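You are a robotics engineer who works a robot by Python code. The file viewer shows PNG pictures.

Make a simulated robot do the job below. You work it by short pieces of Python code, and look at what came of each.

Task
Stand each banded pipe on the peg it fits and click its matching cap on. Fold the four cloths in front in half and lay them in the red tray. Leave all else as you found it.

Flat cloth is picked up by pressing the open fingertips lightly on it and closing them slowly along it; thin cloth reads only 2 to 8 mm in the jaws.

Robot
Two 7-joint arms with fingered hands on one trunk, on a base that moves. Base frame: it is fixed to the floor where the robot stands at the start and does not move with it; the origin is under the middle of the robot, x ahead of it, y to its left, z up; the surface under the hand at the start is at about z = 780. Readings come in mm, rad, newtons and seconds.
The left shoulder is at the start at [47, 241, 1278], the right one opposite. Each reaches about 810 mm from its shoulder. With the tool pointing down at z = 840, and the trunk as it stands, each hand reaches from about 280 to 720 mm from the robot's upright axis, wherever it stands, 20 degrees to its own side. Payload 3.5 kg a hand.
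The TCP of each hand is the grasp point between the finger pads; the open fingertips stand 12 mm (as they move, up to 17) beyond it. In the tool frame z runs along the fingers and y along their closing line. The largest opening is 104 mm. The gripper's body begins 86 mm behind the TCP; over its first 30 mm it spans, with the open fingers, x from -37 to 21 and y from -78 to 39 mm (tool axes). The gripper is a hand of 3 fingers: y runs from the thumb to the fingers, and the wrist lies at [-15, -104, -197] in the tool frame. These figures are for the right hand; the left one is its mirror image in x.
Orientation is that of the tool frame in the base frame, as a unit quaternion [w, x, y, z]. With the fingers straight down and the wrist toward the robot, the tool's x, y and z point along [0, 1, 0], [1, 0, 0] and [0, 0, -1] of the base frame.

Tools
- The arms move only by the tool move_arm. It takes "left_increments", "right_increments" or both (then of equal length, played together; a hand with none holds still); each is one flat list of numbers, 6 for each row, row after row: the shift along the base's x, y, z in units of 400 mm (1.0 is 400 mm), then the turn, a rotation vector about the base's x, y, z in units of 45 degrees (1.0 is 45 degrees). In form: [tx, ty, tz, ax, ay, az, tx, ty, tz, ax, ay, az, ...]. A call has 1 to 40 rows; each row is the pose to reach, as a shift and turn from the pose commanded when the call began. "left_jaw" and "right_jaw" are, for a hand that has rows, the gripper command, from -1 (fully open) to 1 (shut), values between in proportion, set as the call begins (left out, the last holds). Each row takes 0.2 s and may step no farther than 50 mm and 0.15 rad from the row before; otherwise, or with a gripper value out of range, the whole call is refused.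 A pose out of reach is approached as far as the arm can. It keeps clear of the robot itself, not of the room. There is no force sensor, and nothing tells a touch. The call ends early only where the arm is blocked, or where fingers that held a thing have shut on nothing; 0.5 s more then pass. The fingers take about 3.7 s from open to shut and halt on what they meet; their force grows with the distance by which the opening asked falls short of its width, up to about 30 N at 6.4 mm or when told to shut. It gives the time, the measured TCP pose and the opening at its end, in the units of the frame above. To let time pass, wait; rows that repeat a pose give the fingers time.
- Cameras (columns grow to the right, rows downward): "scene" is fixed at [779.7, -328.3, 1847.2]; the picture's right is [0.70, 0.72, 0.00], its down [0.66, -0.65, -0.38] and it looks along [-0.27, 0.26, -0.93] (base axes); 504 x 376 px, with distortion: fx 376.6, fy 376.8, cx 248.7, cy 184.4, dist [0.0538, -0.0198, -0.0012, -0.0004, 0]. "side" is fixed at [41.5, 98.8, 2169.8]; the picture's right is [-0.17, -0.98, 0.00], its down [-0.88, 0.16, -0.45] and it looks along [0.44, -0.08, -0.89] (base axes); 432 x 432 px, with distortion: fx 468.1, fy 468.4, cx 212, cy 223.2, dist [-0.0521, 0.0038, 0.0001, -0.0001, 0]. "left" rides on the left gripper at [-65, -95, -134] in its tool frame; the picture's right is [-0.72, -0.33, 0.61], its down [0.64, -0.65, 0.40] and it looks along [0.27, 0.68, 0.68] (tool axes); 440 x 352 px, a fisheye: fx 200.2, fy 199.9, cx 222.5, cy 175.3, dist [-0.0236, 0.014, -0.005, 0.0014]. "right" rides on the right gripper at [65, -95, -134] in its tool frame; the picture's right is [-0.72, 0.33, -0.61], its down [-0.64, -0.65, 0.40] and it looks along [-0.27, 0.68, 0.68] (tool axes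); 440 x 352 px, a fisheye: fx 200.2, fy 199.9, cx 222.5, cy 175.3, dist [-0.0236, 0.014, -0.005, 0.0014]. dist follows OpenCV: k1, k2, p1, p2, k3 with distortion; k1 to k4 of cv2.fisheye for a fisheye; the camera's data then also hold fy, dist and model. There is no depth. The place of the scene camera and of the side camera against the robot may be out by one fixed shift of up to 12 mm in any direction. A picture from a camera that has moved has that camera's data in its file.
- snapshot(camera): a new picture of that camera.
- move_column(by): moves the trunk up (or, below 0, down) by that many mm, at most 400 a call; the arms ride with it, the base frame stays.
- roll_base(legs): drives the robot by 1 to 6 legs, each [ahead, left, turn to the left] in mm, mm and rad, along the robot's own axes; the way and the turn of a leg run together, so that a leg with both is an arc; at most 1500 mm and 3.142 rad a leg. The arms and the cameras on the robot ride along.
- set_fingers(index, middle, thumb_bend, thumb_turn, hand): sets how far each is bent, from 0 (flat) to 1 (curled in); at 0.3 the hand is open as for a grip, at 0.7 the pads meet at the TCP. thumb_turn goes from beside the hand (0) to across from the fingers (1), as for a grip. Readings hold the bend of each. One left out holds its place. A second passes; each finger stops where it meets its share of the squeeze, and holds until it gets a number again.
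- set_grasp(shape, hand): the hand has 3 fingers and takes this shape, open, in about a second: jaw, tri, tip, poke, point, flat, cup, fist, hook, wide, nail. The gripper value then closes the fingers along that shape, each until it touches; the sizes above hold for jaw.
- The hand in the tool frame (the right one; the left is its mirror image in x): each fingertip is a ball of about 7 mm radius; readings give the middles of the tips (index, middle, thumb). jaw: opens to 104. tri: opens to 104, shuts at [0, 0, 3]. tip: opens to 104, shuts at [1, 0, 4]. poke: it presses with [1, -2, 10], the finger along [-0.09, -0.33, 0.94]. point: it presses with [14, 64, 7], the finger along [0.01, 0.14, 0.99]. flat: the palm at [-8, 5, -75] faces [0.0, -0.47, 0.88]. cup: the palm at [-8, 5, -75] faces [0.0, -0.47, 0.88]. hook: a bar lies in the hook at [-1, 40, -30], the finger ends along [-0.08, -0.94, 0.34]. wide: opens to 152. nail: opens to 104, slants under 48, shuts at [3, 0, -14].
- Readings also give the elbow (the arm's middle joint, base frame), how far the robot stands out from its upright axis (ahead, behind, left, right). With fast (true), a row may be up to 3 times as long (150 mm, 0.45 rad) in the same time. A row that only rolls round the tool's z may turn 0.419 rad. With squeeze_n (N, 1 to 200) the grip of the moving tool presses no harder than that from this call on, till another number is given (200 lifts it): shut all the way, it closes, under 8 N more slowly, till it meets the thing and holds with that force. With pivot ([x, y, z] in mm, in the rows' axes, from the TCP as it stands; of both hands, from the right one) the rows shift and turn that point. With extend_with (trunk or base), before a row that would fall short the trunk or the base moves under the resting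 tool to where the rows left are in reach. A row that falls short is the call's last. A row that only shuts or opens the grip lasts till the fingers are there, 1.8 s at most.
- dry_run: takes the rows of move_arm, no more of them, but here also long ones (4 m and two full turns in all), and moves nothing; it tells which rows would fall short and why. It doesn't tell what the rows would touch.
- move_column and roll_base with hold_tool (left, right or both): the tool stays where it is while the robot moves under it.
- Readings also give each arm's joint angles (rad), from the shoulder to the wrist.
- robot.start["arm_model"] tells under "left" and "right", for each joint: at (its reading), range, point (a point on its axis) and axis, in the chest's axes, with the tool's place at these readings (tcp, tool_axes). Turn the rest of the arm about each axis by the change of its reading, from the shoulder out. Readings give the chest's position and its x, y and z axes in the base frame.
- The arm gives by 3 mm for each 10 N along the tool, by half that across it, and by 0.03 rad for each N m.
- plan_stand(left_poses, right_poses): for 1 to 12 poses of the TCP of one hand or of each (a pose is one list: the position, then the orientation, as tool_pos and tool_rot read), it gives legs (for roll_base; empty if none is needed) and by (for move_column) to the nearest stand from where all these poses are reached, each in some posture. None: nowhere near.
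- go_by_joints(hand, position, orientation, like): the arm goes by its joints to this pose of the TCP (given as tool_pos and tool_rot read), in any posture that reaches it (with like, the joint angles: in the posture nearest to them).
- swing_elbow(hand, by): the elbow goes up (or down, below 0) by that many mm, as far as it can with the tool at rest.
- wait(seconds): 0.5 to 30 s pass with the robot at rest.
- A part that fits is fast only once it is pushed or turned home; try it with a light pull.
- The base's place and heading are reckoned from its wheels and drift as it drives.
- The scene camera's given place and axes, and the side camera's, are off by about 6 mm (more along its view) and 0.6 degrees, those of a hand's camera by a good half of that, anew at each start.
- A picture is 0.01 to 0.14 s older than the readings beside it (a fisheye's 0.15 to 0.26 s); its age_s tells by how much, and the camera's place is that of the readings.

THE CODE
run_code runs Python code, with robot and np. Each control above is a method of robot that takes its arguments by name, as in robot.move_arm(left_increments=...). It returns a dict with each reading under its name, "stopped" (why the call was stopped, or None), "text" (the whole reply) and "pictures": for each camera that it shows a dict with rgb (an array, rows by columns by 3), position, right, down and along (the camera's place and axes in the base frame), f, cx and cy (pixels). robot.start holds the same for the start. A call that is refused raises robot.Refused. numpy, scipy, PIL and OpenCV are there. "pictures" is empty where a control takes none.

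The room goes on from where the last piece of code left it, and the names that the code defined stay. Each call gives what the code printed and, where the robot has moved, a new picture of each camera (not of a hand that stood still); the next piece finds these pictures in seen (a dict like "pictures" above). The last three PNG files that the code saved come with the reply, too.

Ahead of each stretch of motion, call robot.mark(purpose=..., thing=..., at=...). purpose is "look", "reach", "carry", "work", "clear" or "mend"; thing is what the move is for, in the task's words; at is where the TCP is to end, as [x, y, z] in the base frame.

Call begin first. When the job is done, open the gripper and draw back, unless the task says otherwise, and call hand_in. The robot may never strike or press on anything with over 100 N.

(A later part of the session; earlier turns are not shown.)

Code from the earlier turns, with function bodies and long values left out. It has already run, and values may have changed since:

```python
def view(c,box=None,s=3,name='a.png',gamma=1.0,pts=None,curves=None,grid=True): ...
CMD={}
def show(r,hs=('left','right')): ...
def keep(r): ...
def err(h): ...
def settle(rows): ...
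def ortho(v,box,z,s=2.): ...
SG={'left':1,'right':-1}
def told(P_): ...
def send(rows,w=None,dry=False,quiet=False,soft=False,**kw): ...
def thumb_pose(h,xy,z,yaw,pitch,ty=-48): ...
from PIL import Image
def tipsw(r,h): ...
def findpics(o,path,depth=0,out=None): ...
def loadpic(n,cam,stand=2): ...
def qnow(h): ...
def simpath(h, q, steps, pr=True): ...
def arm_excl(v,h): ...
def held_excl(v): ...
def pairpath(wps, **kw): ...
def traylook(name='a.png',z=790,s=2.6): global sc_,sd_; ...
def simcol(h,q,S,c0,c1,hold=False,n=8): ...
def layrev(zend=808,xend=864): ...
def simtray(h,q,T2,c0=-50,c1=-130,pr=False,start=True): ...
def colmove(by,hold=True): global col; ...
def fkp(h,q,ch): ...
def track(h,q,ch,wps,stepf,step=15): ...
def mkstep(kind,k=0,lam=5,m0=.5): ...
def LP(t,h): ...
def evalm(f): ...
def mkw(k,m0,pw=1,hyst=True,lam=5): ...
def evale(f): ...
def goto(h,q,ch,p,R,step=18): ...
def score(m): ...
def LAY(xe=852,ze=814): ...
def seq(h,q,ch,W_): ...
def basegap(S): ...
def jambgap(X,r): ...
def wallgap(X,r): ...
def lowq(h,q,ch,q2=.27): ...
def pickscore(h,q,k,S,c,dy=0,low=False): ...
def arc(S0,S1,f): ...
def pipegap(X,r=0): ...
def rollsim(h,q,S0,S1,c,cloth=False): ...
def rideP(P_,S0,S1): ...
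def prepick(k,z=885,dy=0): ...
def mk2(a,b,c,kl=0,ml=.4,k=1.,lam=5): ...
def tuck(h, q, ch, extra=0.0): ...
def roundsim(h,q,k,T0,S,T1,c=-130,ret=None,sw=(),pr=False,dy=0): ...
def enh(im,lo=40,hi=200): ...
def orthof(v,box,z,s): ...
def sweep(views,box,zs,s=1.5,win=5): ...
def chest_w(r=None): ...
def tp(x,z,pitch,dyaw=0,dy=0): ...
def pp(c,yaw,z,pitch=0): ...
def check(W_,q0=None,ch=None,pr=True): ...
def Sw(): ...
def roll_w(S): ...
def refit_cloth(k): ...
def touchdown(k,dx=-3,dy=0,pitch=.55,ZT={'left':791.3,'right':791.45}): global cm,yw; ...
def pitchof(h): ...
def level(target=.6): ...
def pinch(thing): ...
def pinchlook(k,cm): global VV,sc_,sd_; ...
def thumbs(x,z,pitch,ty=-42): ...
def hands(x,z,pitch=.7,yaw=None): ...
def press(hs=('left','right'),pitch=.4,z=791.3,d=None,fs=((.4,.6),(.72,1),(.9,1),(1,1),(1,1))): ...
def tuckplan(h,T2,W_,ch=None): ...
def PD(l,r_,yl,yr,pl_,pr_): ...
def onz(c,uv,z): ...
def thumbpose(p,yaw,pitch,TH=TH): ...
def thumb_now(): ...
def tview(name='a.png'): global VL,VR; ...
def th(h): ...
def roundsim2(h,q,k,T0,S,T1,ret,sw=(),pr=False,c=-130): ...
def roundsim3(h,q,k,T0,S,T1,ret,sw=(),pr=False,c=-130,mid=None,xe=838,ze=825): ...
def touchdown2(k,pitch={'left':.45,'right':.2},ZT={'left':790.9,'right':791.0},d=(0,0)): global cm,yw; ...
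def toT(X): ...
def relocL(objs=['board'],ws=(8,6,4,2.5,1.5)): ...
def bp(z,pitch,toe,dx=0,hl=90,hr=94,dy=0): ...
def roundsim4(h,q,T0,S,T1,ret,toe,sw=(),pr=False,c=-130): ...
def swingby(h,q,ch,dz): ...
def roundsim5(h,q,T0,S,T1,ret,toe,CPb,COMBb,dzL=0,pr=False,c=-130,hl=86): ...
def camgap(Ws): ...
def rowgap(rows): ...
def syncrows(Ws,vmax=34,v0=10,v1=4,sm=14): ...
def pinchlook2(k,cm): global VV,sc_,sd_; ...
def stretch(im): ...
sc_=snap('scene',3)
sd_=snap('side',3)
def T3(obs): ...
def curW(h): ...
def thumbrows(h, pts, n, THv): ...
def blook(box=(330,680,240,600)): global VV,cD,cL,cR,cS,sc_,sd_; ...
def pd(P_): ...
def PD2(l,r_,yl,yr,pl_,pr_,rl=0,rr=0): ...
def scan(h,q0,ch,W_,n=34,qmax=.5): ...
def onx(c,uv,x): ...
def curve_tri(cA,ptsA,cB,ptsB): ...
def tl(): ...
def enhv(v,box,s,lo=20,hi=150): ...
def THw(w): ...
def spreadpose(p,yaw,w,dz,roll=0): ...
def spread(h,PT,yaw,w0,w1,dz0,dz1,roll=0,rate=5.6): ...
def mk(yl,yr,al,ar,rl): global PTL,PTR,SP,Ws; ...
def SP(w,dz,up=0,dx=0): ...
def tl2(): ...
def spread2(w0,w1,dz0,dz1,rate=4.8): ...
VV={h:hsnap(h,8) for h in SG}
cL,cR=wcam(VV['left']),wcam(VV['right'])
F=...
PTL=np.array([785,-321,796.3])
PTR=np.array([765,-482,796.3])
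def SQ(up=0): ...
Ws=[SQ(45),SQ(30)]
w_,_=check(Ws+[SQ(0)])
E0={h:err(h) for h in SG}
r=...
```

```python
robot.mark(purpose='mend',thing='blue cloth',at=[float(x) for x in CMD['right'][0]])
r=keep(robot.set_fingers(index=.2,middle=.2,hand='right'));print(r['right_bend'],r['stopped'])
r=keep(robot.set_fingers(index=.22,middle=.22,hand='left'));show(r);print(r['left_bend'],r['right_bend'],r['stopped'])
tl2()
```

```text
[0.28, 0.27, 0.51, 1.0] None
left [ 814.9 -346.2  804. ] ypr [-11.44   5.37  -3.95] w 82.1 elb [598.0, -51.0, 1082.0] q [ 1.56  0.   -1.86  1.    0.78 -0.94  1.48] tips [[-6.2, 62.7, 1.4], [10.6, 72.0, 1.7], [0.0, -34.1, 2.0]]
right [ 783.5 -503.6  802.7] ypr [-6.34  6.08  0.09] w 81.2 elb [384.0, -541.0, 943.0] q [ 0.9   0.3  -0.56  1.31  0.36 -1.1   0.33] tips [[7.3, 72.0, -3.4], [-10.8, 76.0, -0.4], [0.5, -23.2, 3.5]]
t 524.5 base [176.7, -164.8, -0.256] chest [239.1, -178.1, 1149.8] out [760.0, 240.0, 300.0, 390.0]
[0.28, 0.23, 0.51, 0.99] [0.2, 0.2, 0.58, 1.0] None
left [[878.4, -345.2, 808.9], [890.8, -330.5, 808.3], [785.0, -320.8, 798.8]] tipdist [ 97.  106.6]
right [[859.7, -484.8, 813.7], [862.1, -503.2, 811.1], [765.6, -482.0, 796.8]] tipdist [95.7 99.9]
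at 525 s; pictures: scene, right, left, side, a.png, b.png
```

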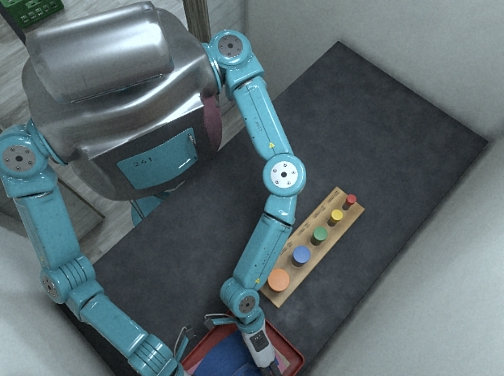

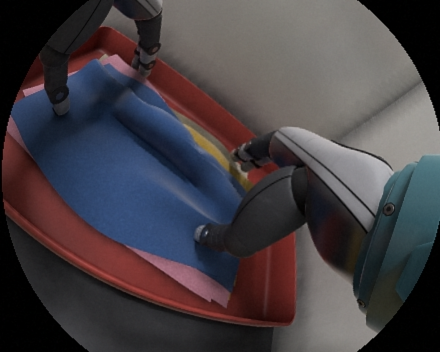

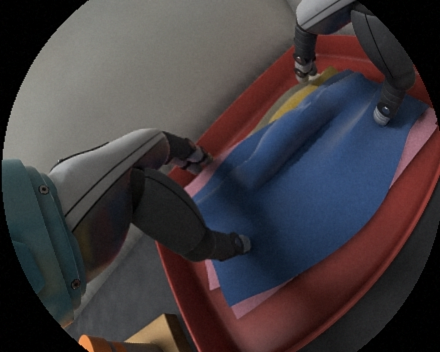

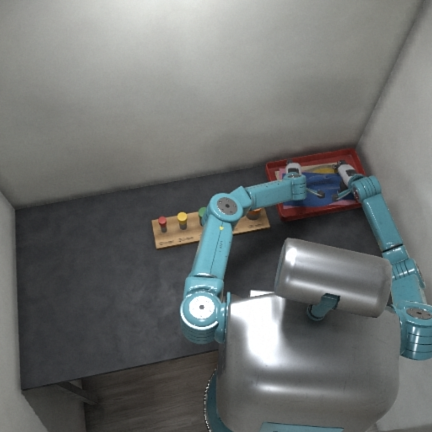

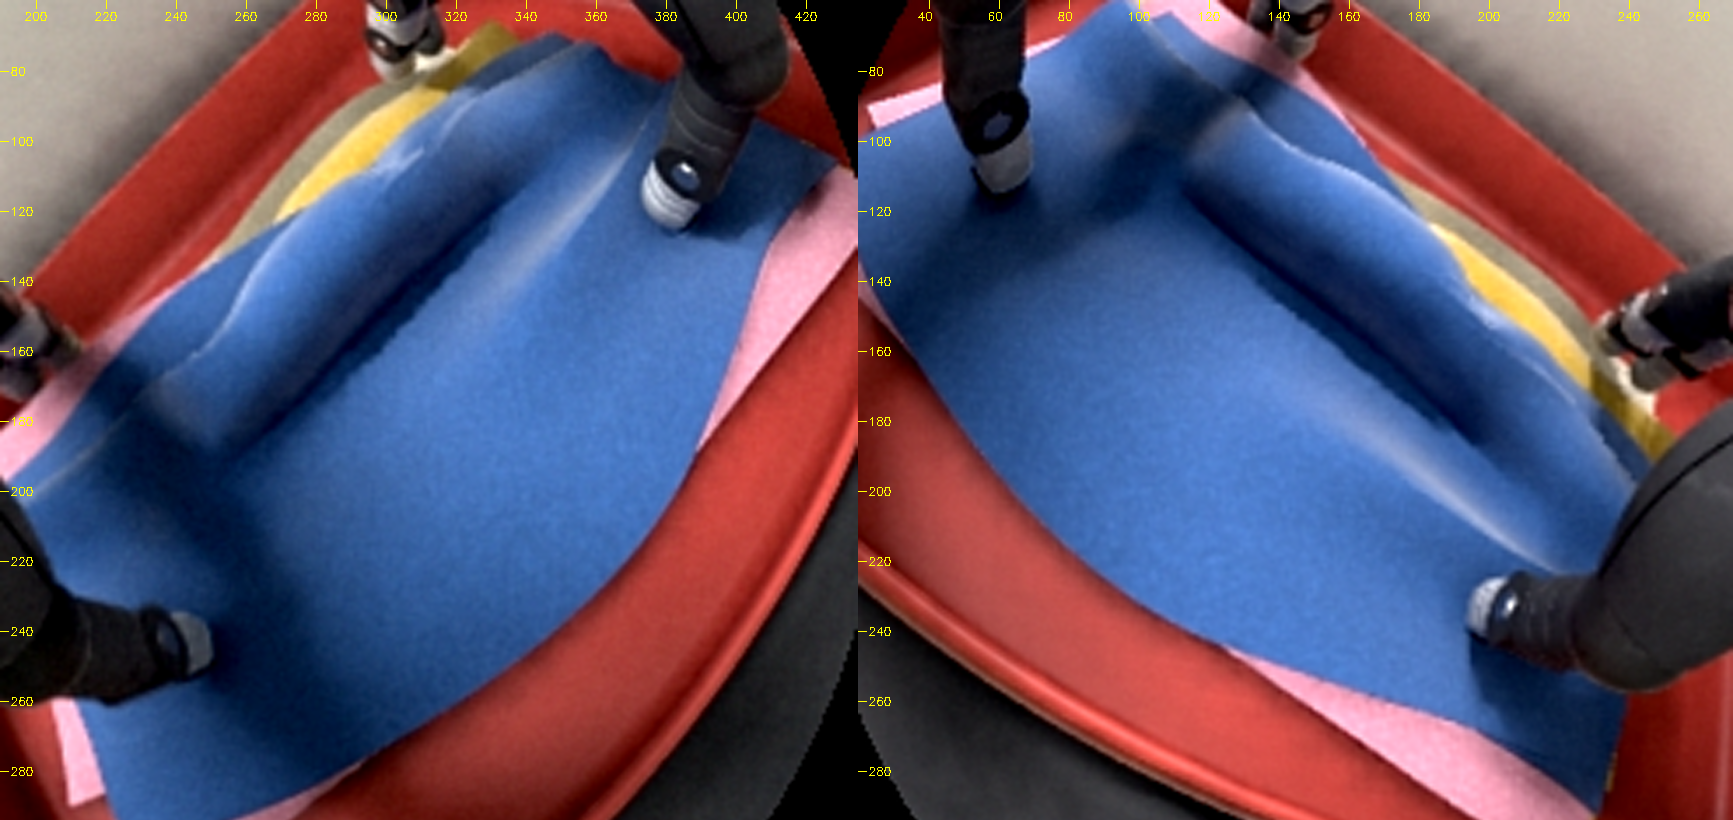

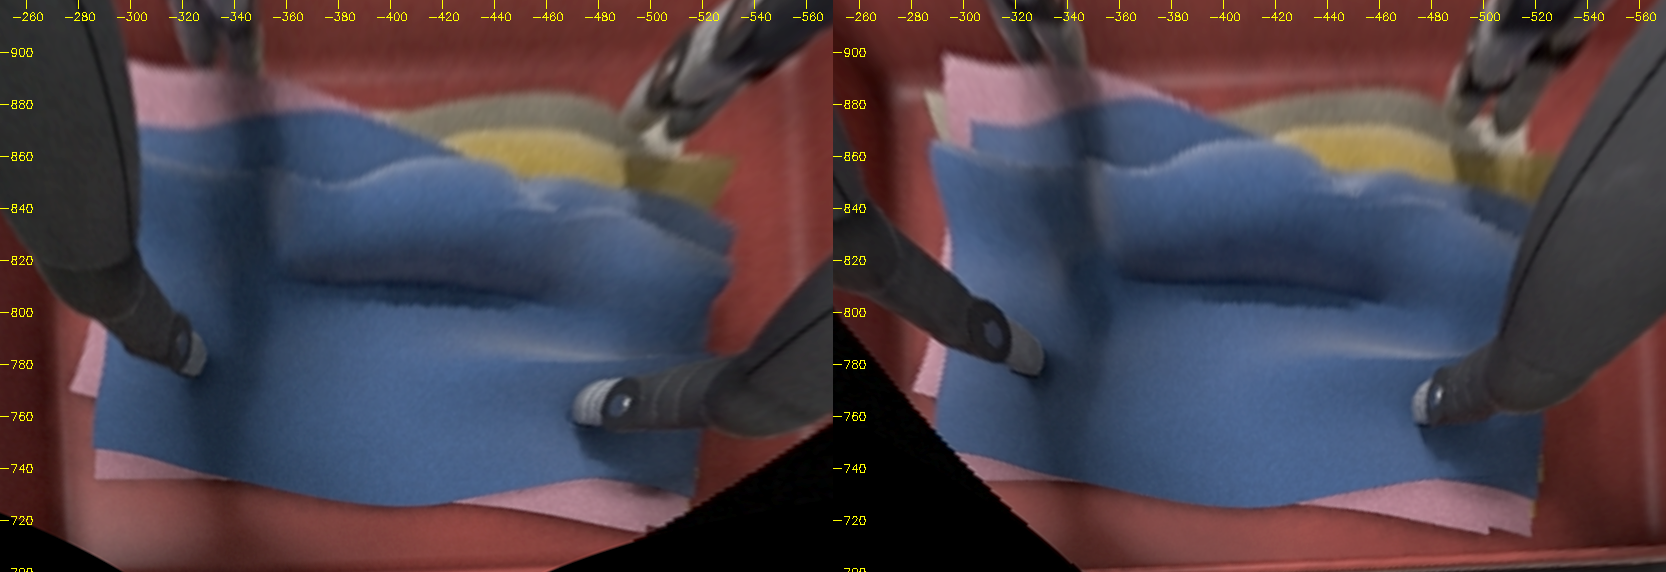

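```python
Lc,Rc=curW('left'),curW('right')
U1={'left':(Lc[0]+[-2,2,36],Lc[1]),'right':(Rc[0]+[0,2,38],Rc[1])}
for R_,L_ in (((745,-440,935,-14),(725,-245,945,-10)),((720,-410,945,-14),(700,-215,955,-10)),((690,-390,950,-16),(670,-190,960,-10))):
    U2=PD2(L_[:3],R_[:3],L_[3],R_[3],8,10)
    print(min(min(g) for g in camgap([U1,U2])));check([U1,U2])
```

```text
49
  chk left 49 {'wall': 280.17, 'body': 157.38, 'joint': 0.45, 'q2': 0.04, 'q4': 1.09, 'ez': 258.17} q [ 1.89  0.35 -1.79  1.87  0.85 -1.43  1.72]
  chk right 18 {'wall': 23.07, 'body': 173.39, 'joint': 0.69, 'q2': 0.31, 'q4': 1.52, 'ez': 105.56} q [ 0.95  0.28 -0.56  1.78  0.22 -1.59  0.59]
49
  chk left 49 {'wall': 280.17, 'body': 157.38, 'joint': 0.45, 'q2': 0.04, 'q4': 1.09, 'ez': 258.17} q [ 1.92  0.44 -1.79  2.05  0.86 -1.5   1.77]
  chk right 19 {'wall': 23.67, 'body': 173.76, 'joint': 0.71, 'q2': 0.31, 'q4': 1.38, 'ez': 108.12} q [ 0.94  0.25 -0.59  1.91  0.18 -1.71  0.64]
49
  chk left 49 {'wall': 280.17, 'body': 157.38, 'joint': 0.45, 'q2': 0.04, 'q4': 1.09, 'ez': 258.17} q [ 1.94  0.5  -1.78  2.21  0.87 -1.57  1.84]
  chk right 19 {'wall': 23.67, 'body': 173.76, 'joint': 0.71, 'q2': 0.31, 'q4': 1.38, 'ez': 108.12} q [ 0.91  0.23 -0.63  2.03  0.12 -1.83  0.71]
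at 525 s; pictures: none, as the robot has not moved
```

```python
U2=PD2((675,-195,960),(695,-392,950),-10,-16,8,10)
robot.mark(purpose='clear',thing='blue cloth',at=[float(x) for x in told(U2['right'])[0]])
r=send(syncrows([U1],vmax=14,v0=6,v1=12),soft=True,quiet=True)
rows=syncrows([U2],vmax=26,v0=12,v1=5);print(min(rowgap(rows)))
r=send(settle(rows),{h:104 for h in SG},soft=True,squeeze_n=200)
blook()
Image.fromarray(np.hstack([ortho(v,(690,920,-580,-250),798,2.6) for v in (VV['left'],VV['right'])])).save('b.png')
Image.fromarray(np.hstack([ortho(v,(670,930,-590,-240),798,2.4) for v in (sc_,sd_)])).save('c.png')
```

```text
49
left [ 673.  -212.4  959.9] ypr [-10.49   8.15  -0.07] w 103.7 elb [615.0, 92.0, 1196.0] q [ 1.95  0.49 -1.8   2.18  0.87 -1.54  1.84] tips [[-5.3, 57.7, 3.6], [11.0, 59.1, 3.7], [0.3, -60.2, 1.9]]
right [ 691.2 -410.2  950.1] ypr [-16.64  10.03  -0.17] w 98.6 elb [395.0, -522.0, 942.0] q [ 0.92  0.23 -0.63  2.01  0.12 -1.82  0.7 ] tips [[5.6, 58.2, 3.3], [-10.3, 59.0, 3.7], [0.0, -58.4, 1.2]]
t 528.7 base [176.7, -164.8, -0.256] chest [239.2, -178.0, 1150.1] out [630.0, 240.0, 420.0, 360.0]
  err left [ 0.14  0.47 -0.1 ] [-0.09 -0.13 -0.01]
  err right [ 0.01 -0.17  0.1 ] [-0.17  0.02 -0.18]
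left [[731.0, -209.8, 964.5], [735.2, -194.0, 964.6], [616.8, -183.9, 949.5]] tipdist [118.  119.8]
right [[752.2, -402.9, 957.0], [748.6, -418.4, 956.8], [640.0, -376.2, 938.7]] tipdist [116.8 117.9]
at 529 s; pictures: scene, right, left, side, a.png, b.png, c.png
```

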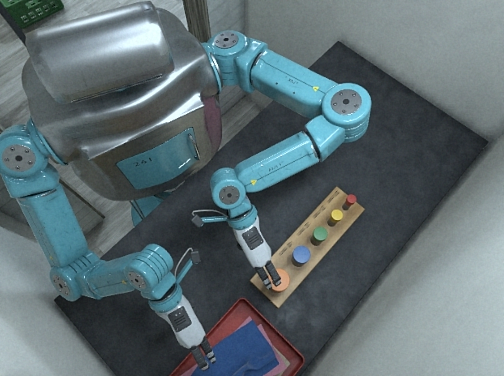

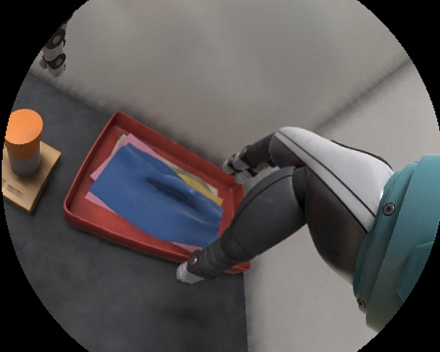

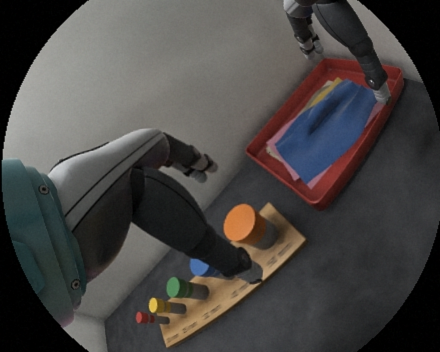

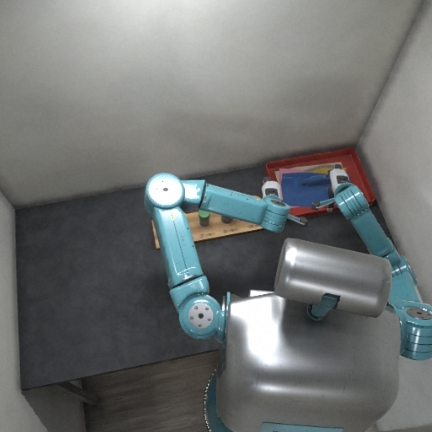

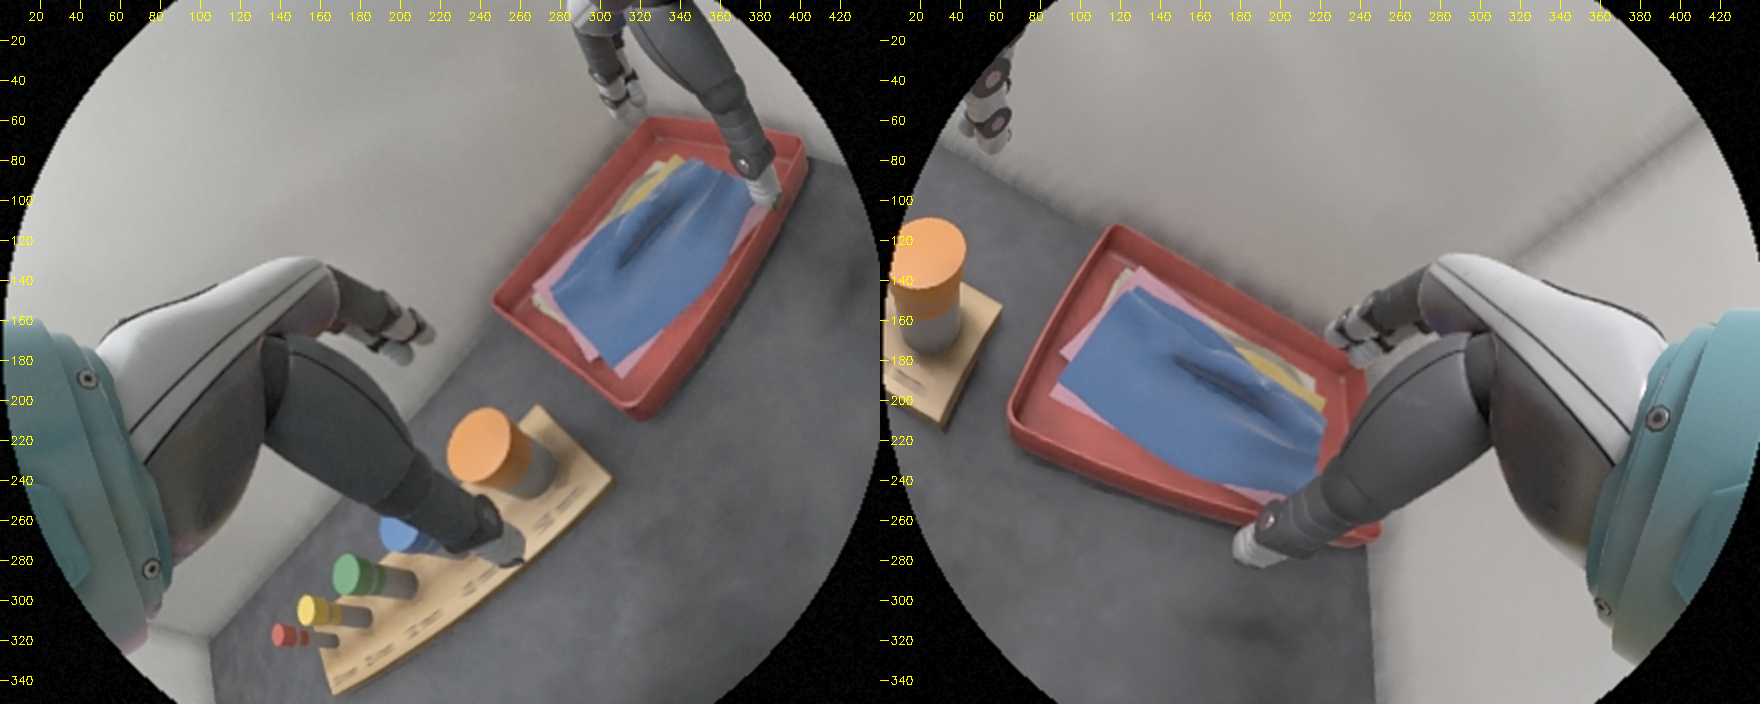

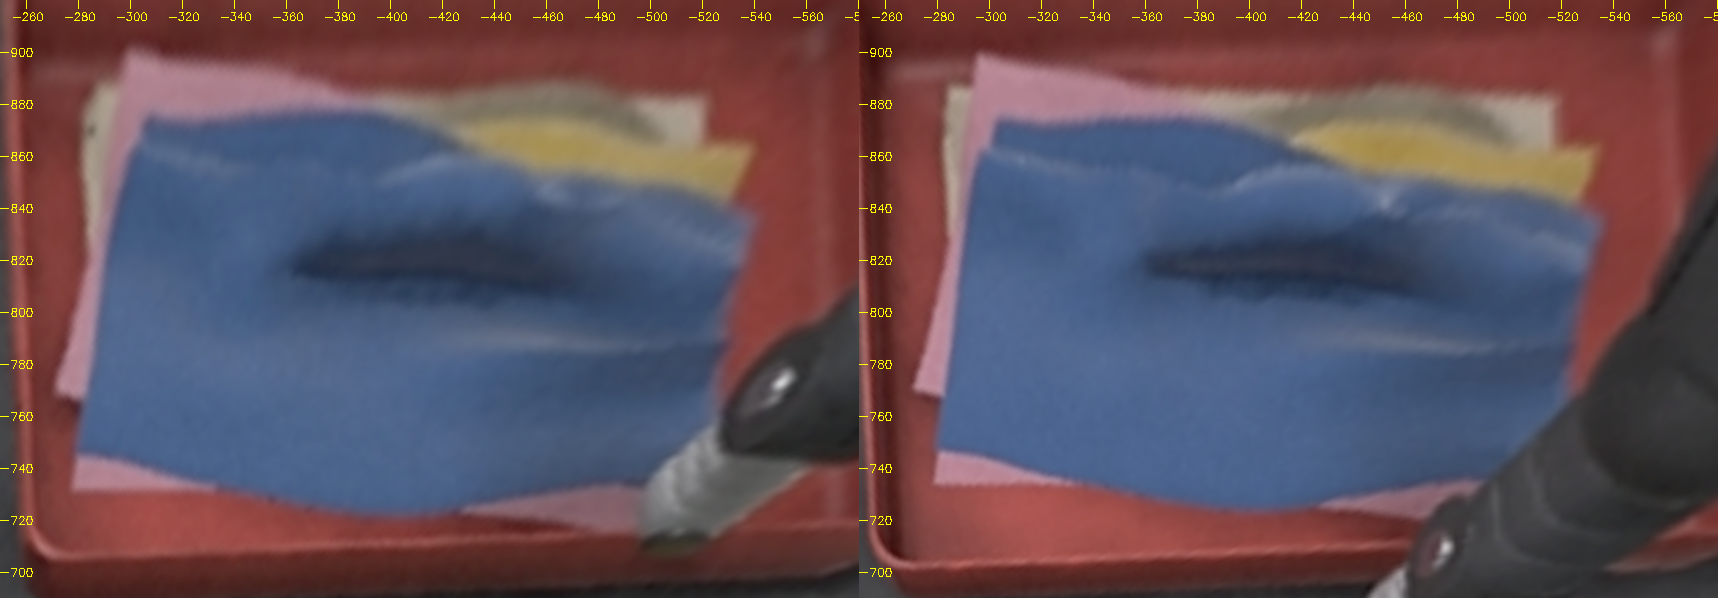

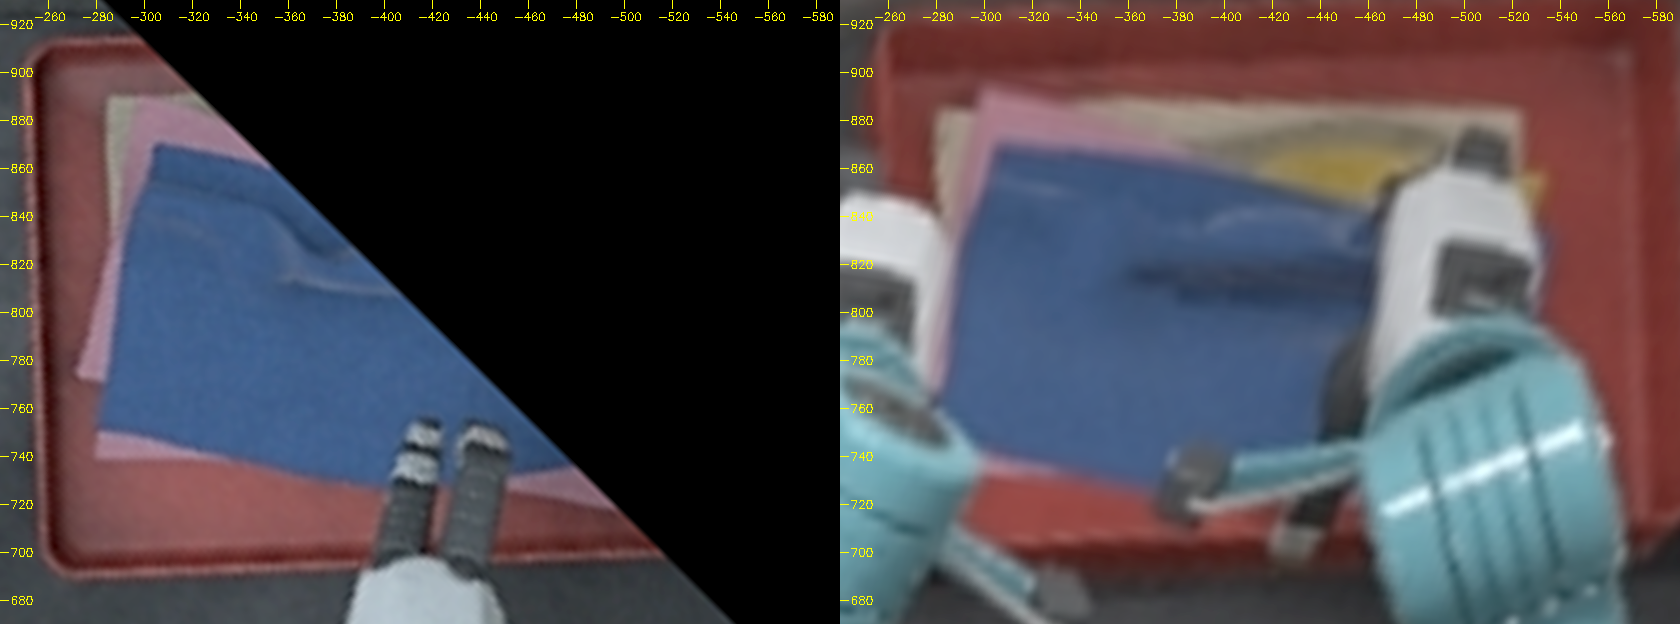

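```python
S0=robot.start['pictures']
Image.fromarray(np.hstack([view(S0['scene'],None,2,None,.75),view(sc_,None,2,None,.75)])).save('a.png')
Image.fromarray(np.hstack([view(S0['side'],None,2,None,.75),view(sd_,None,2,None,.75)])).save('b.png')
Image.fromarray(np.hstack([enhv(VV['left'],(240,50,410,220),5),view(VV['left'],(125,180,315,350),5,None,.65)])).save('c.png')
```

```text
at 529 s; pictures: b.png, c.png
```

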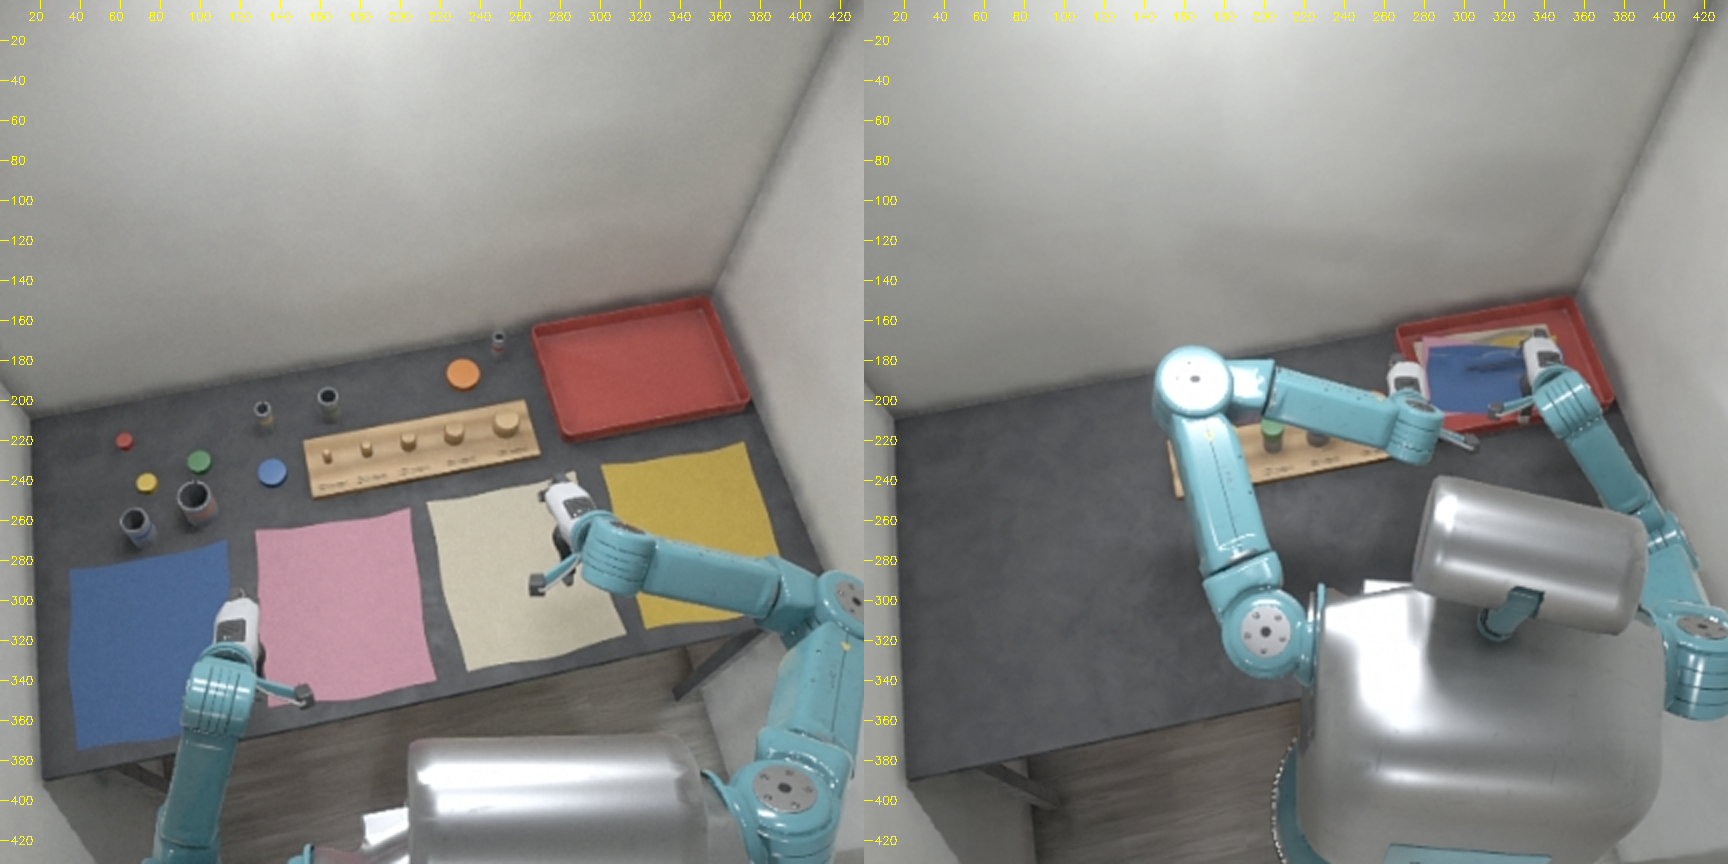

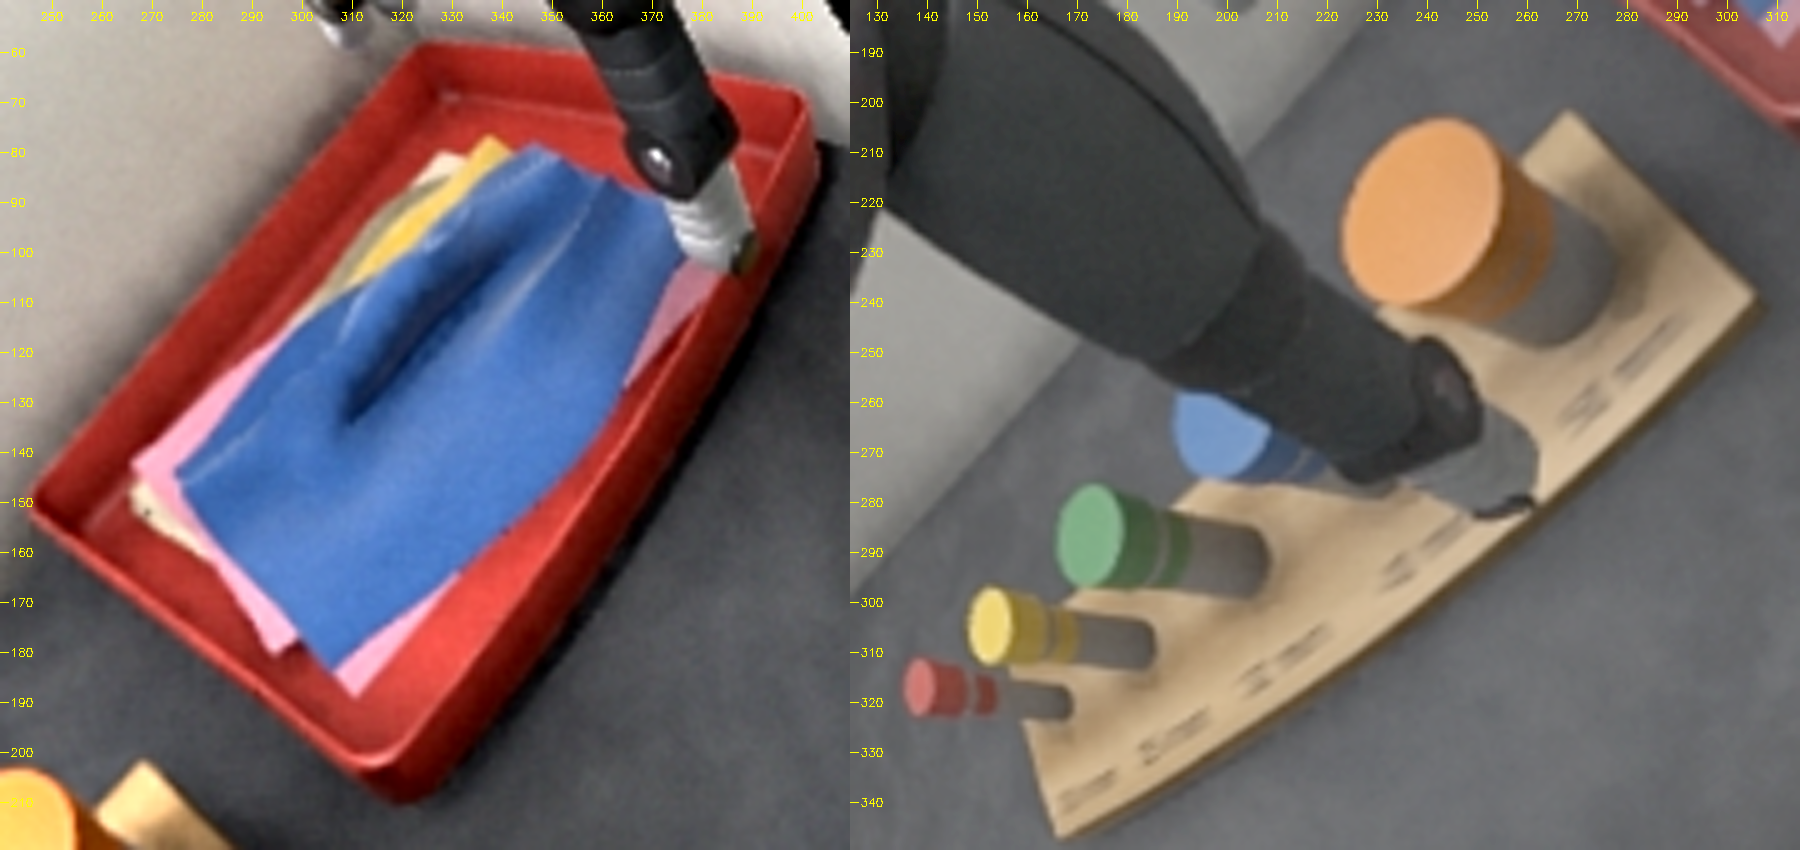

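Request:
hand_in()

```text
Handed in.
```

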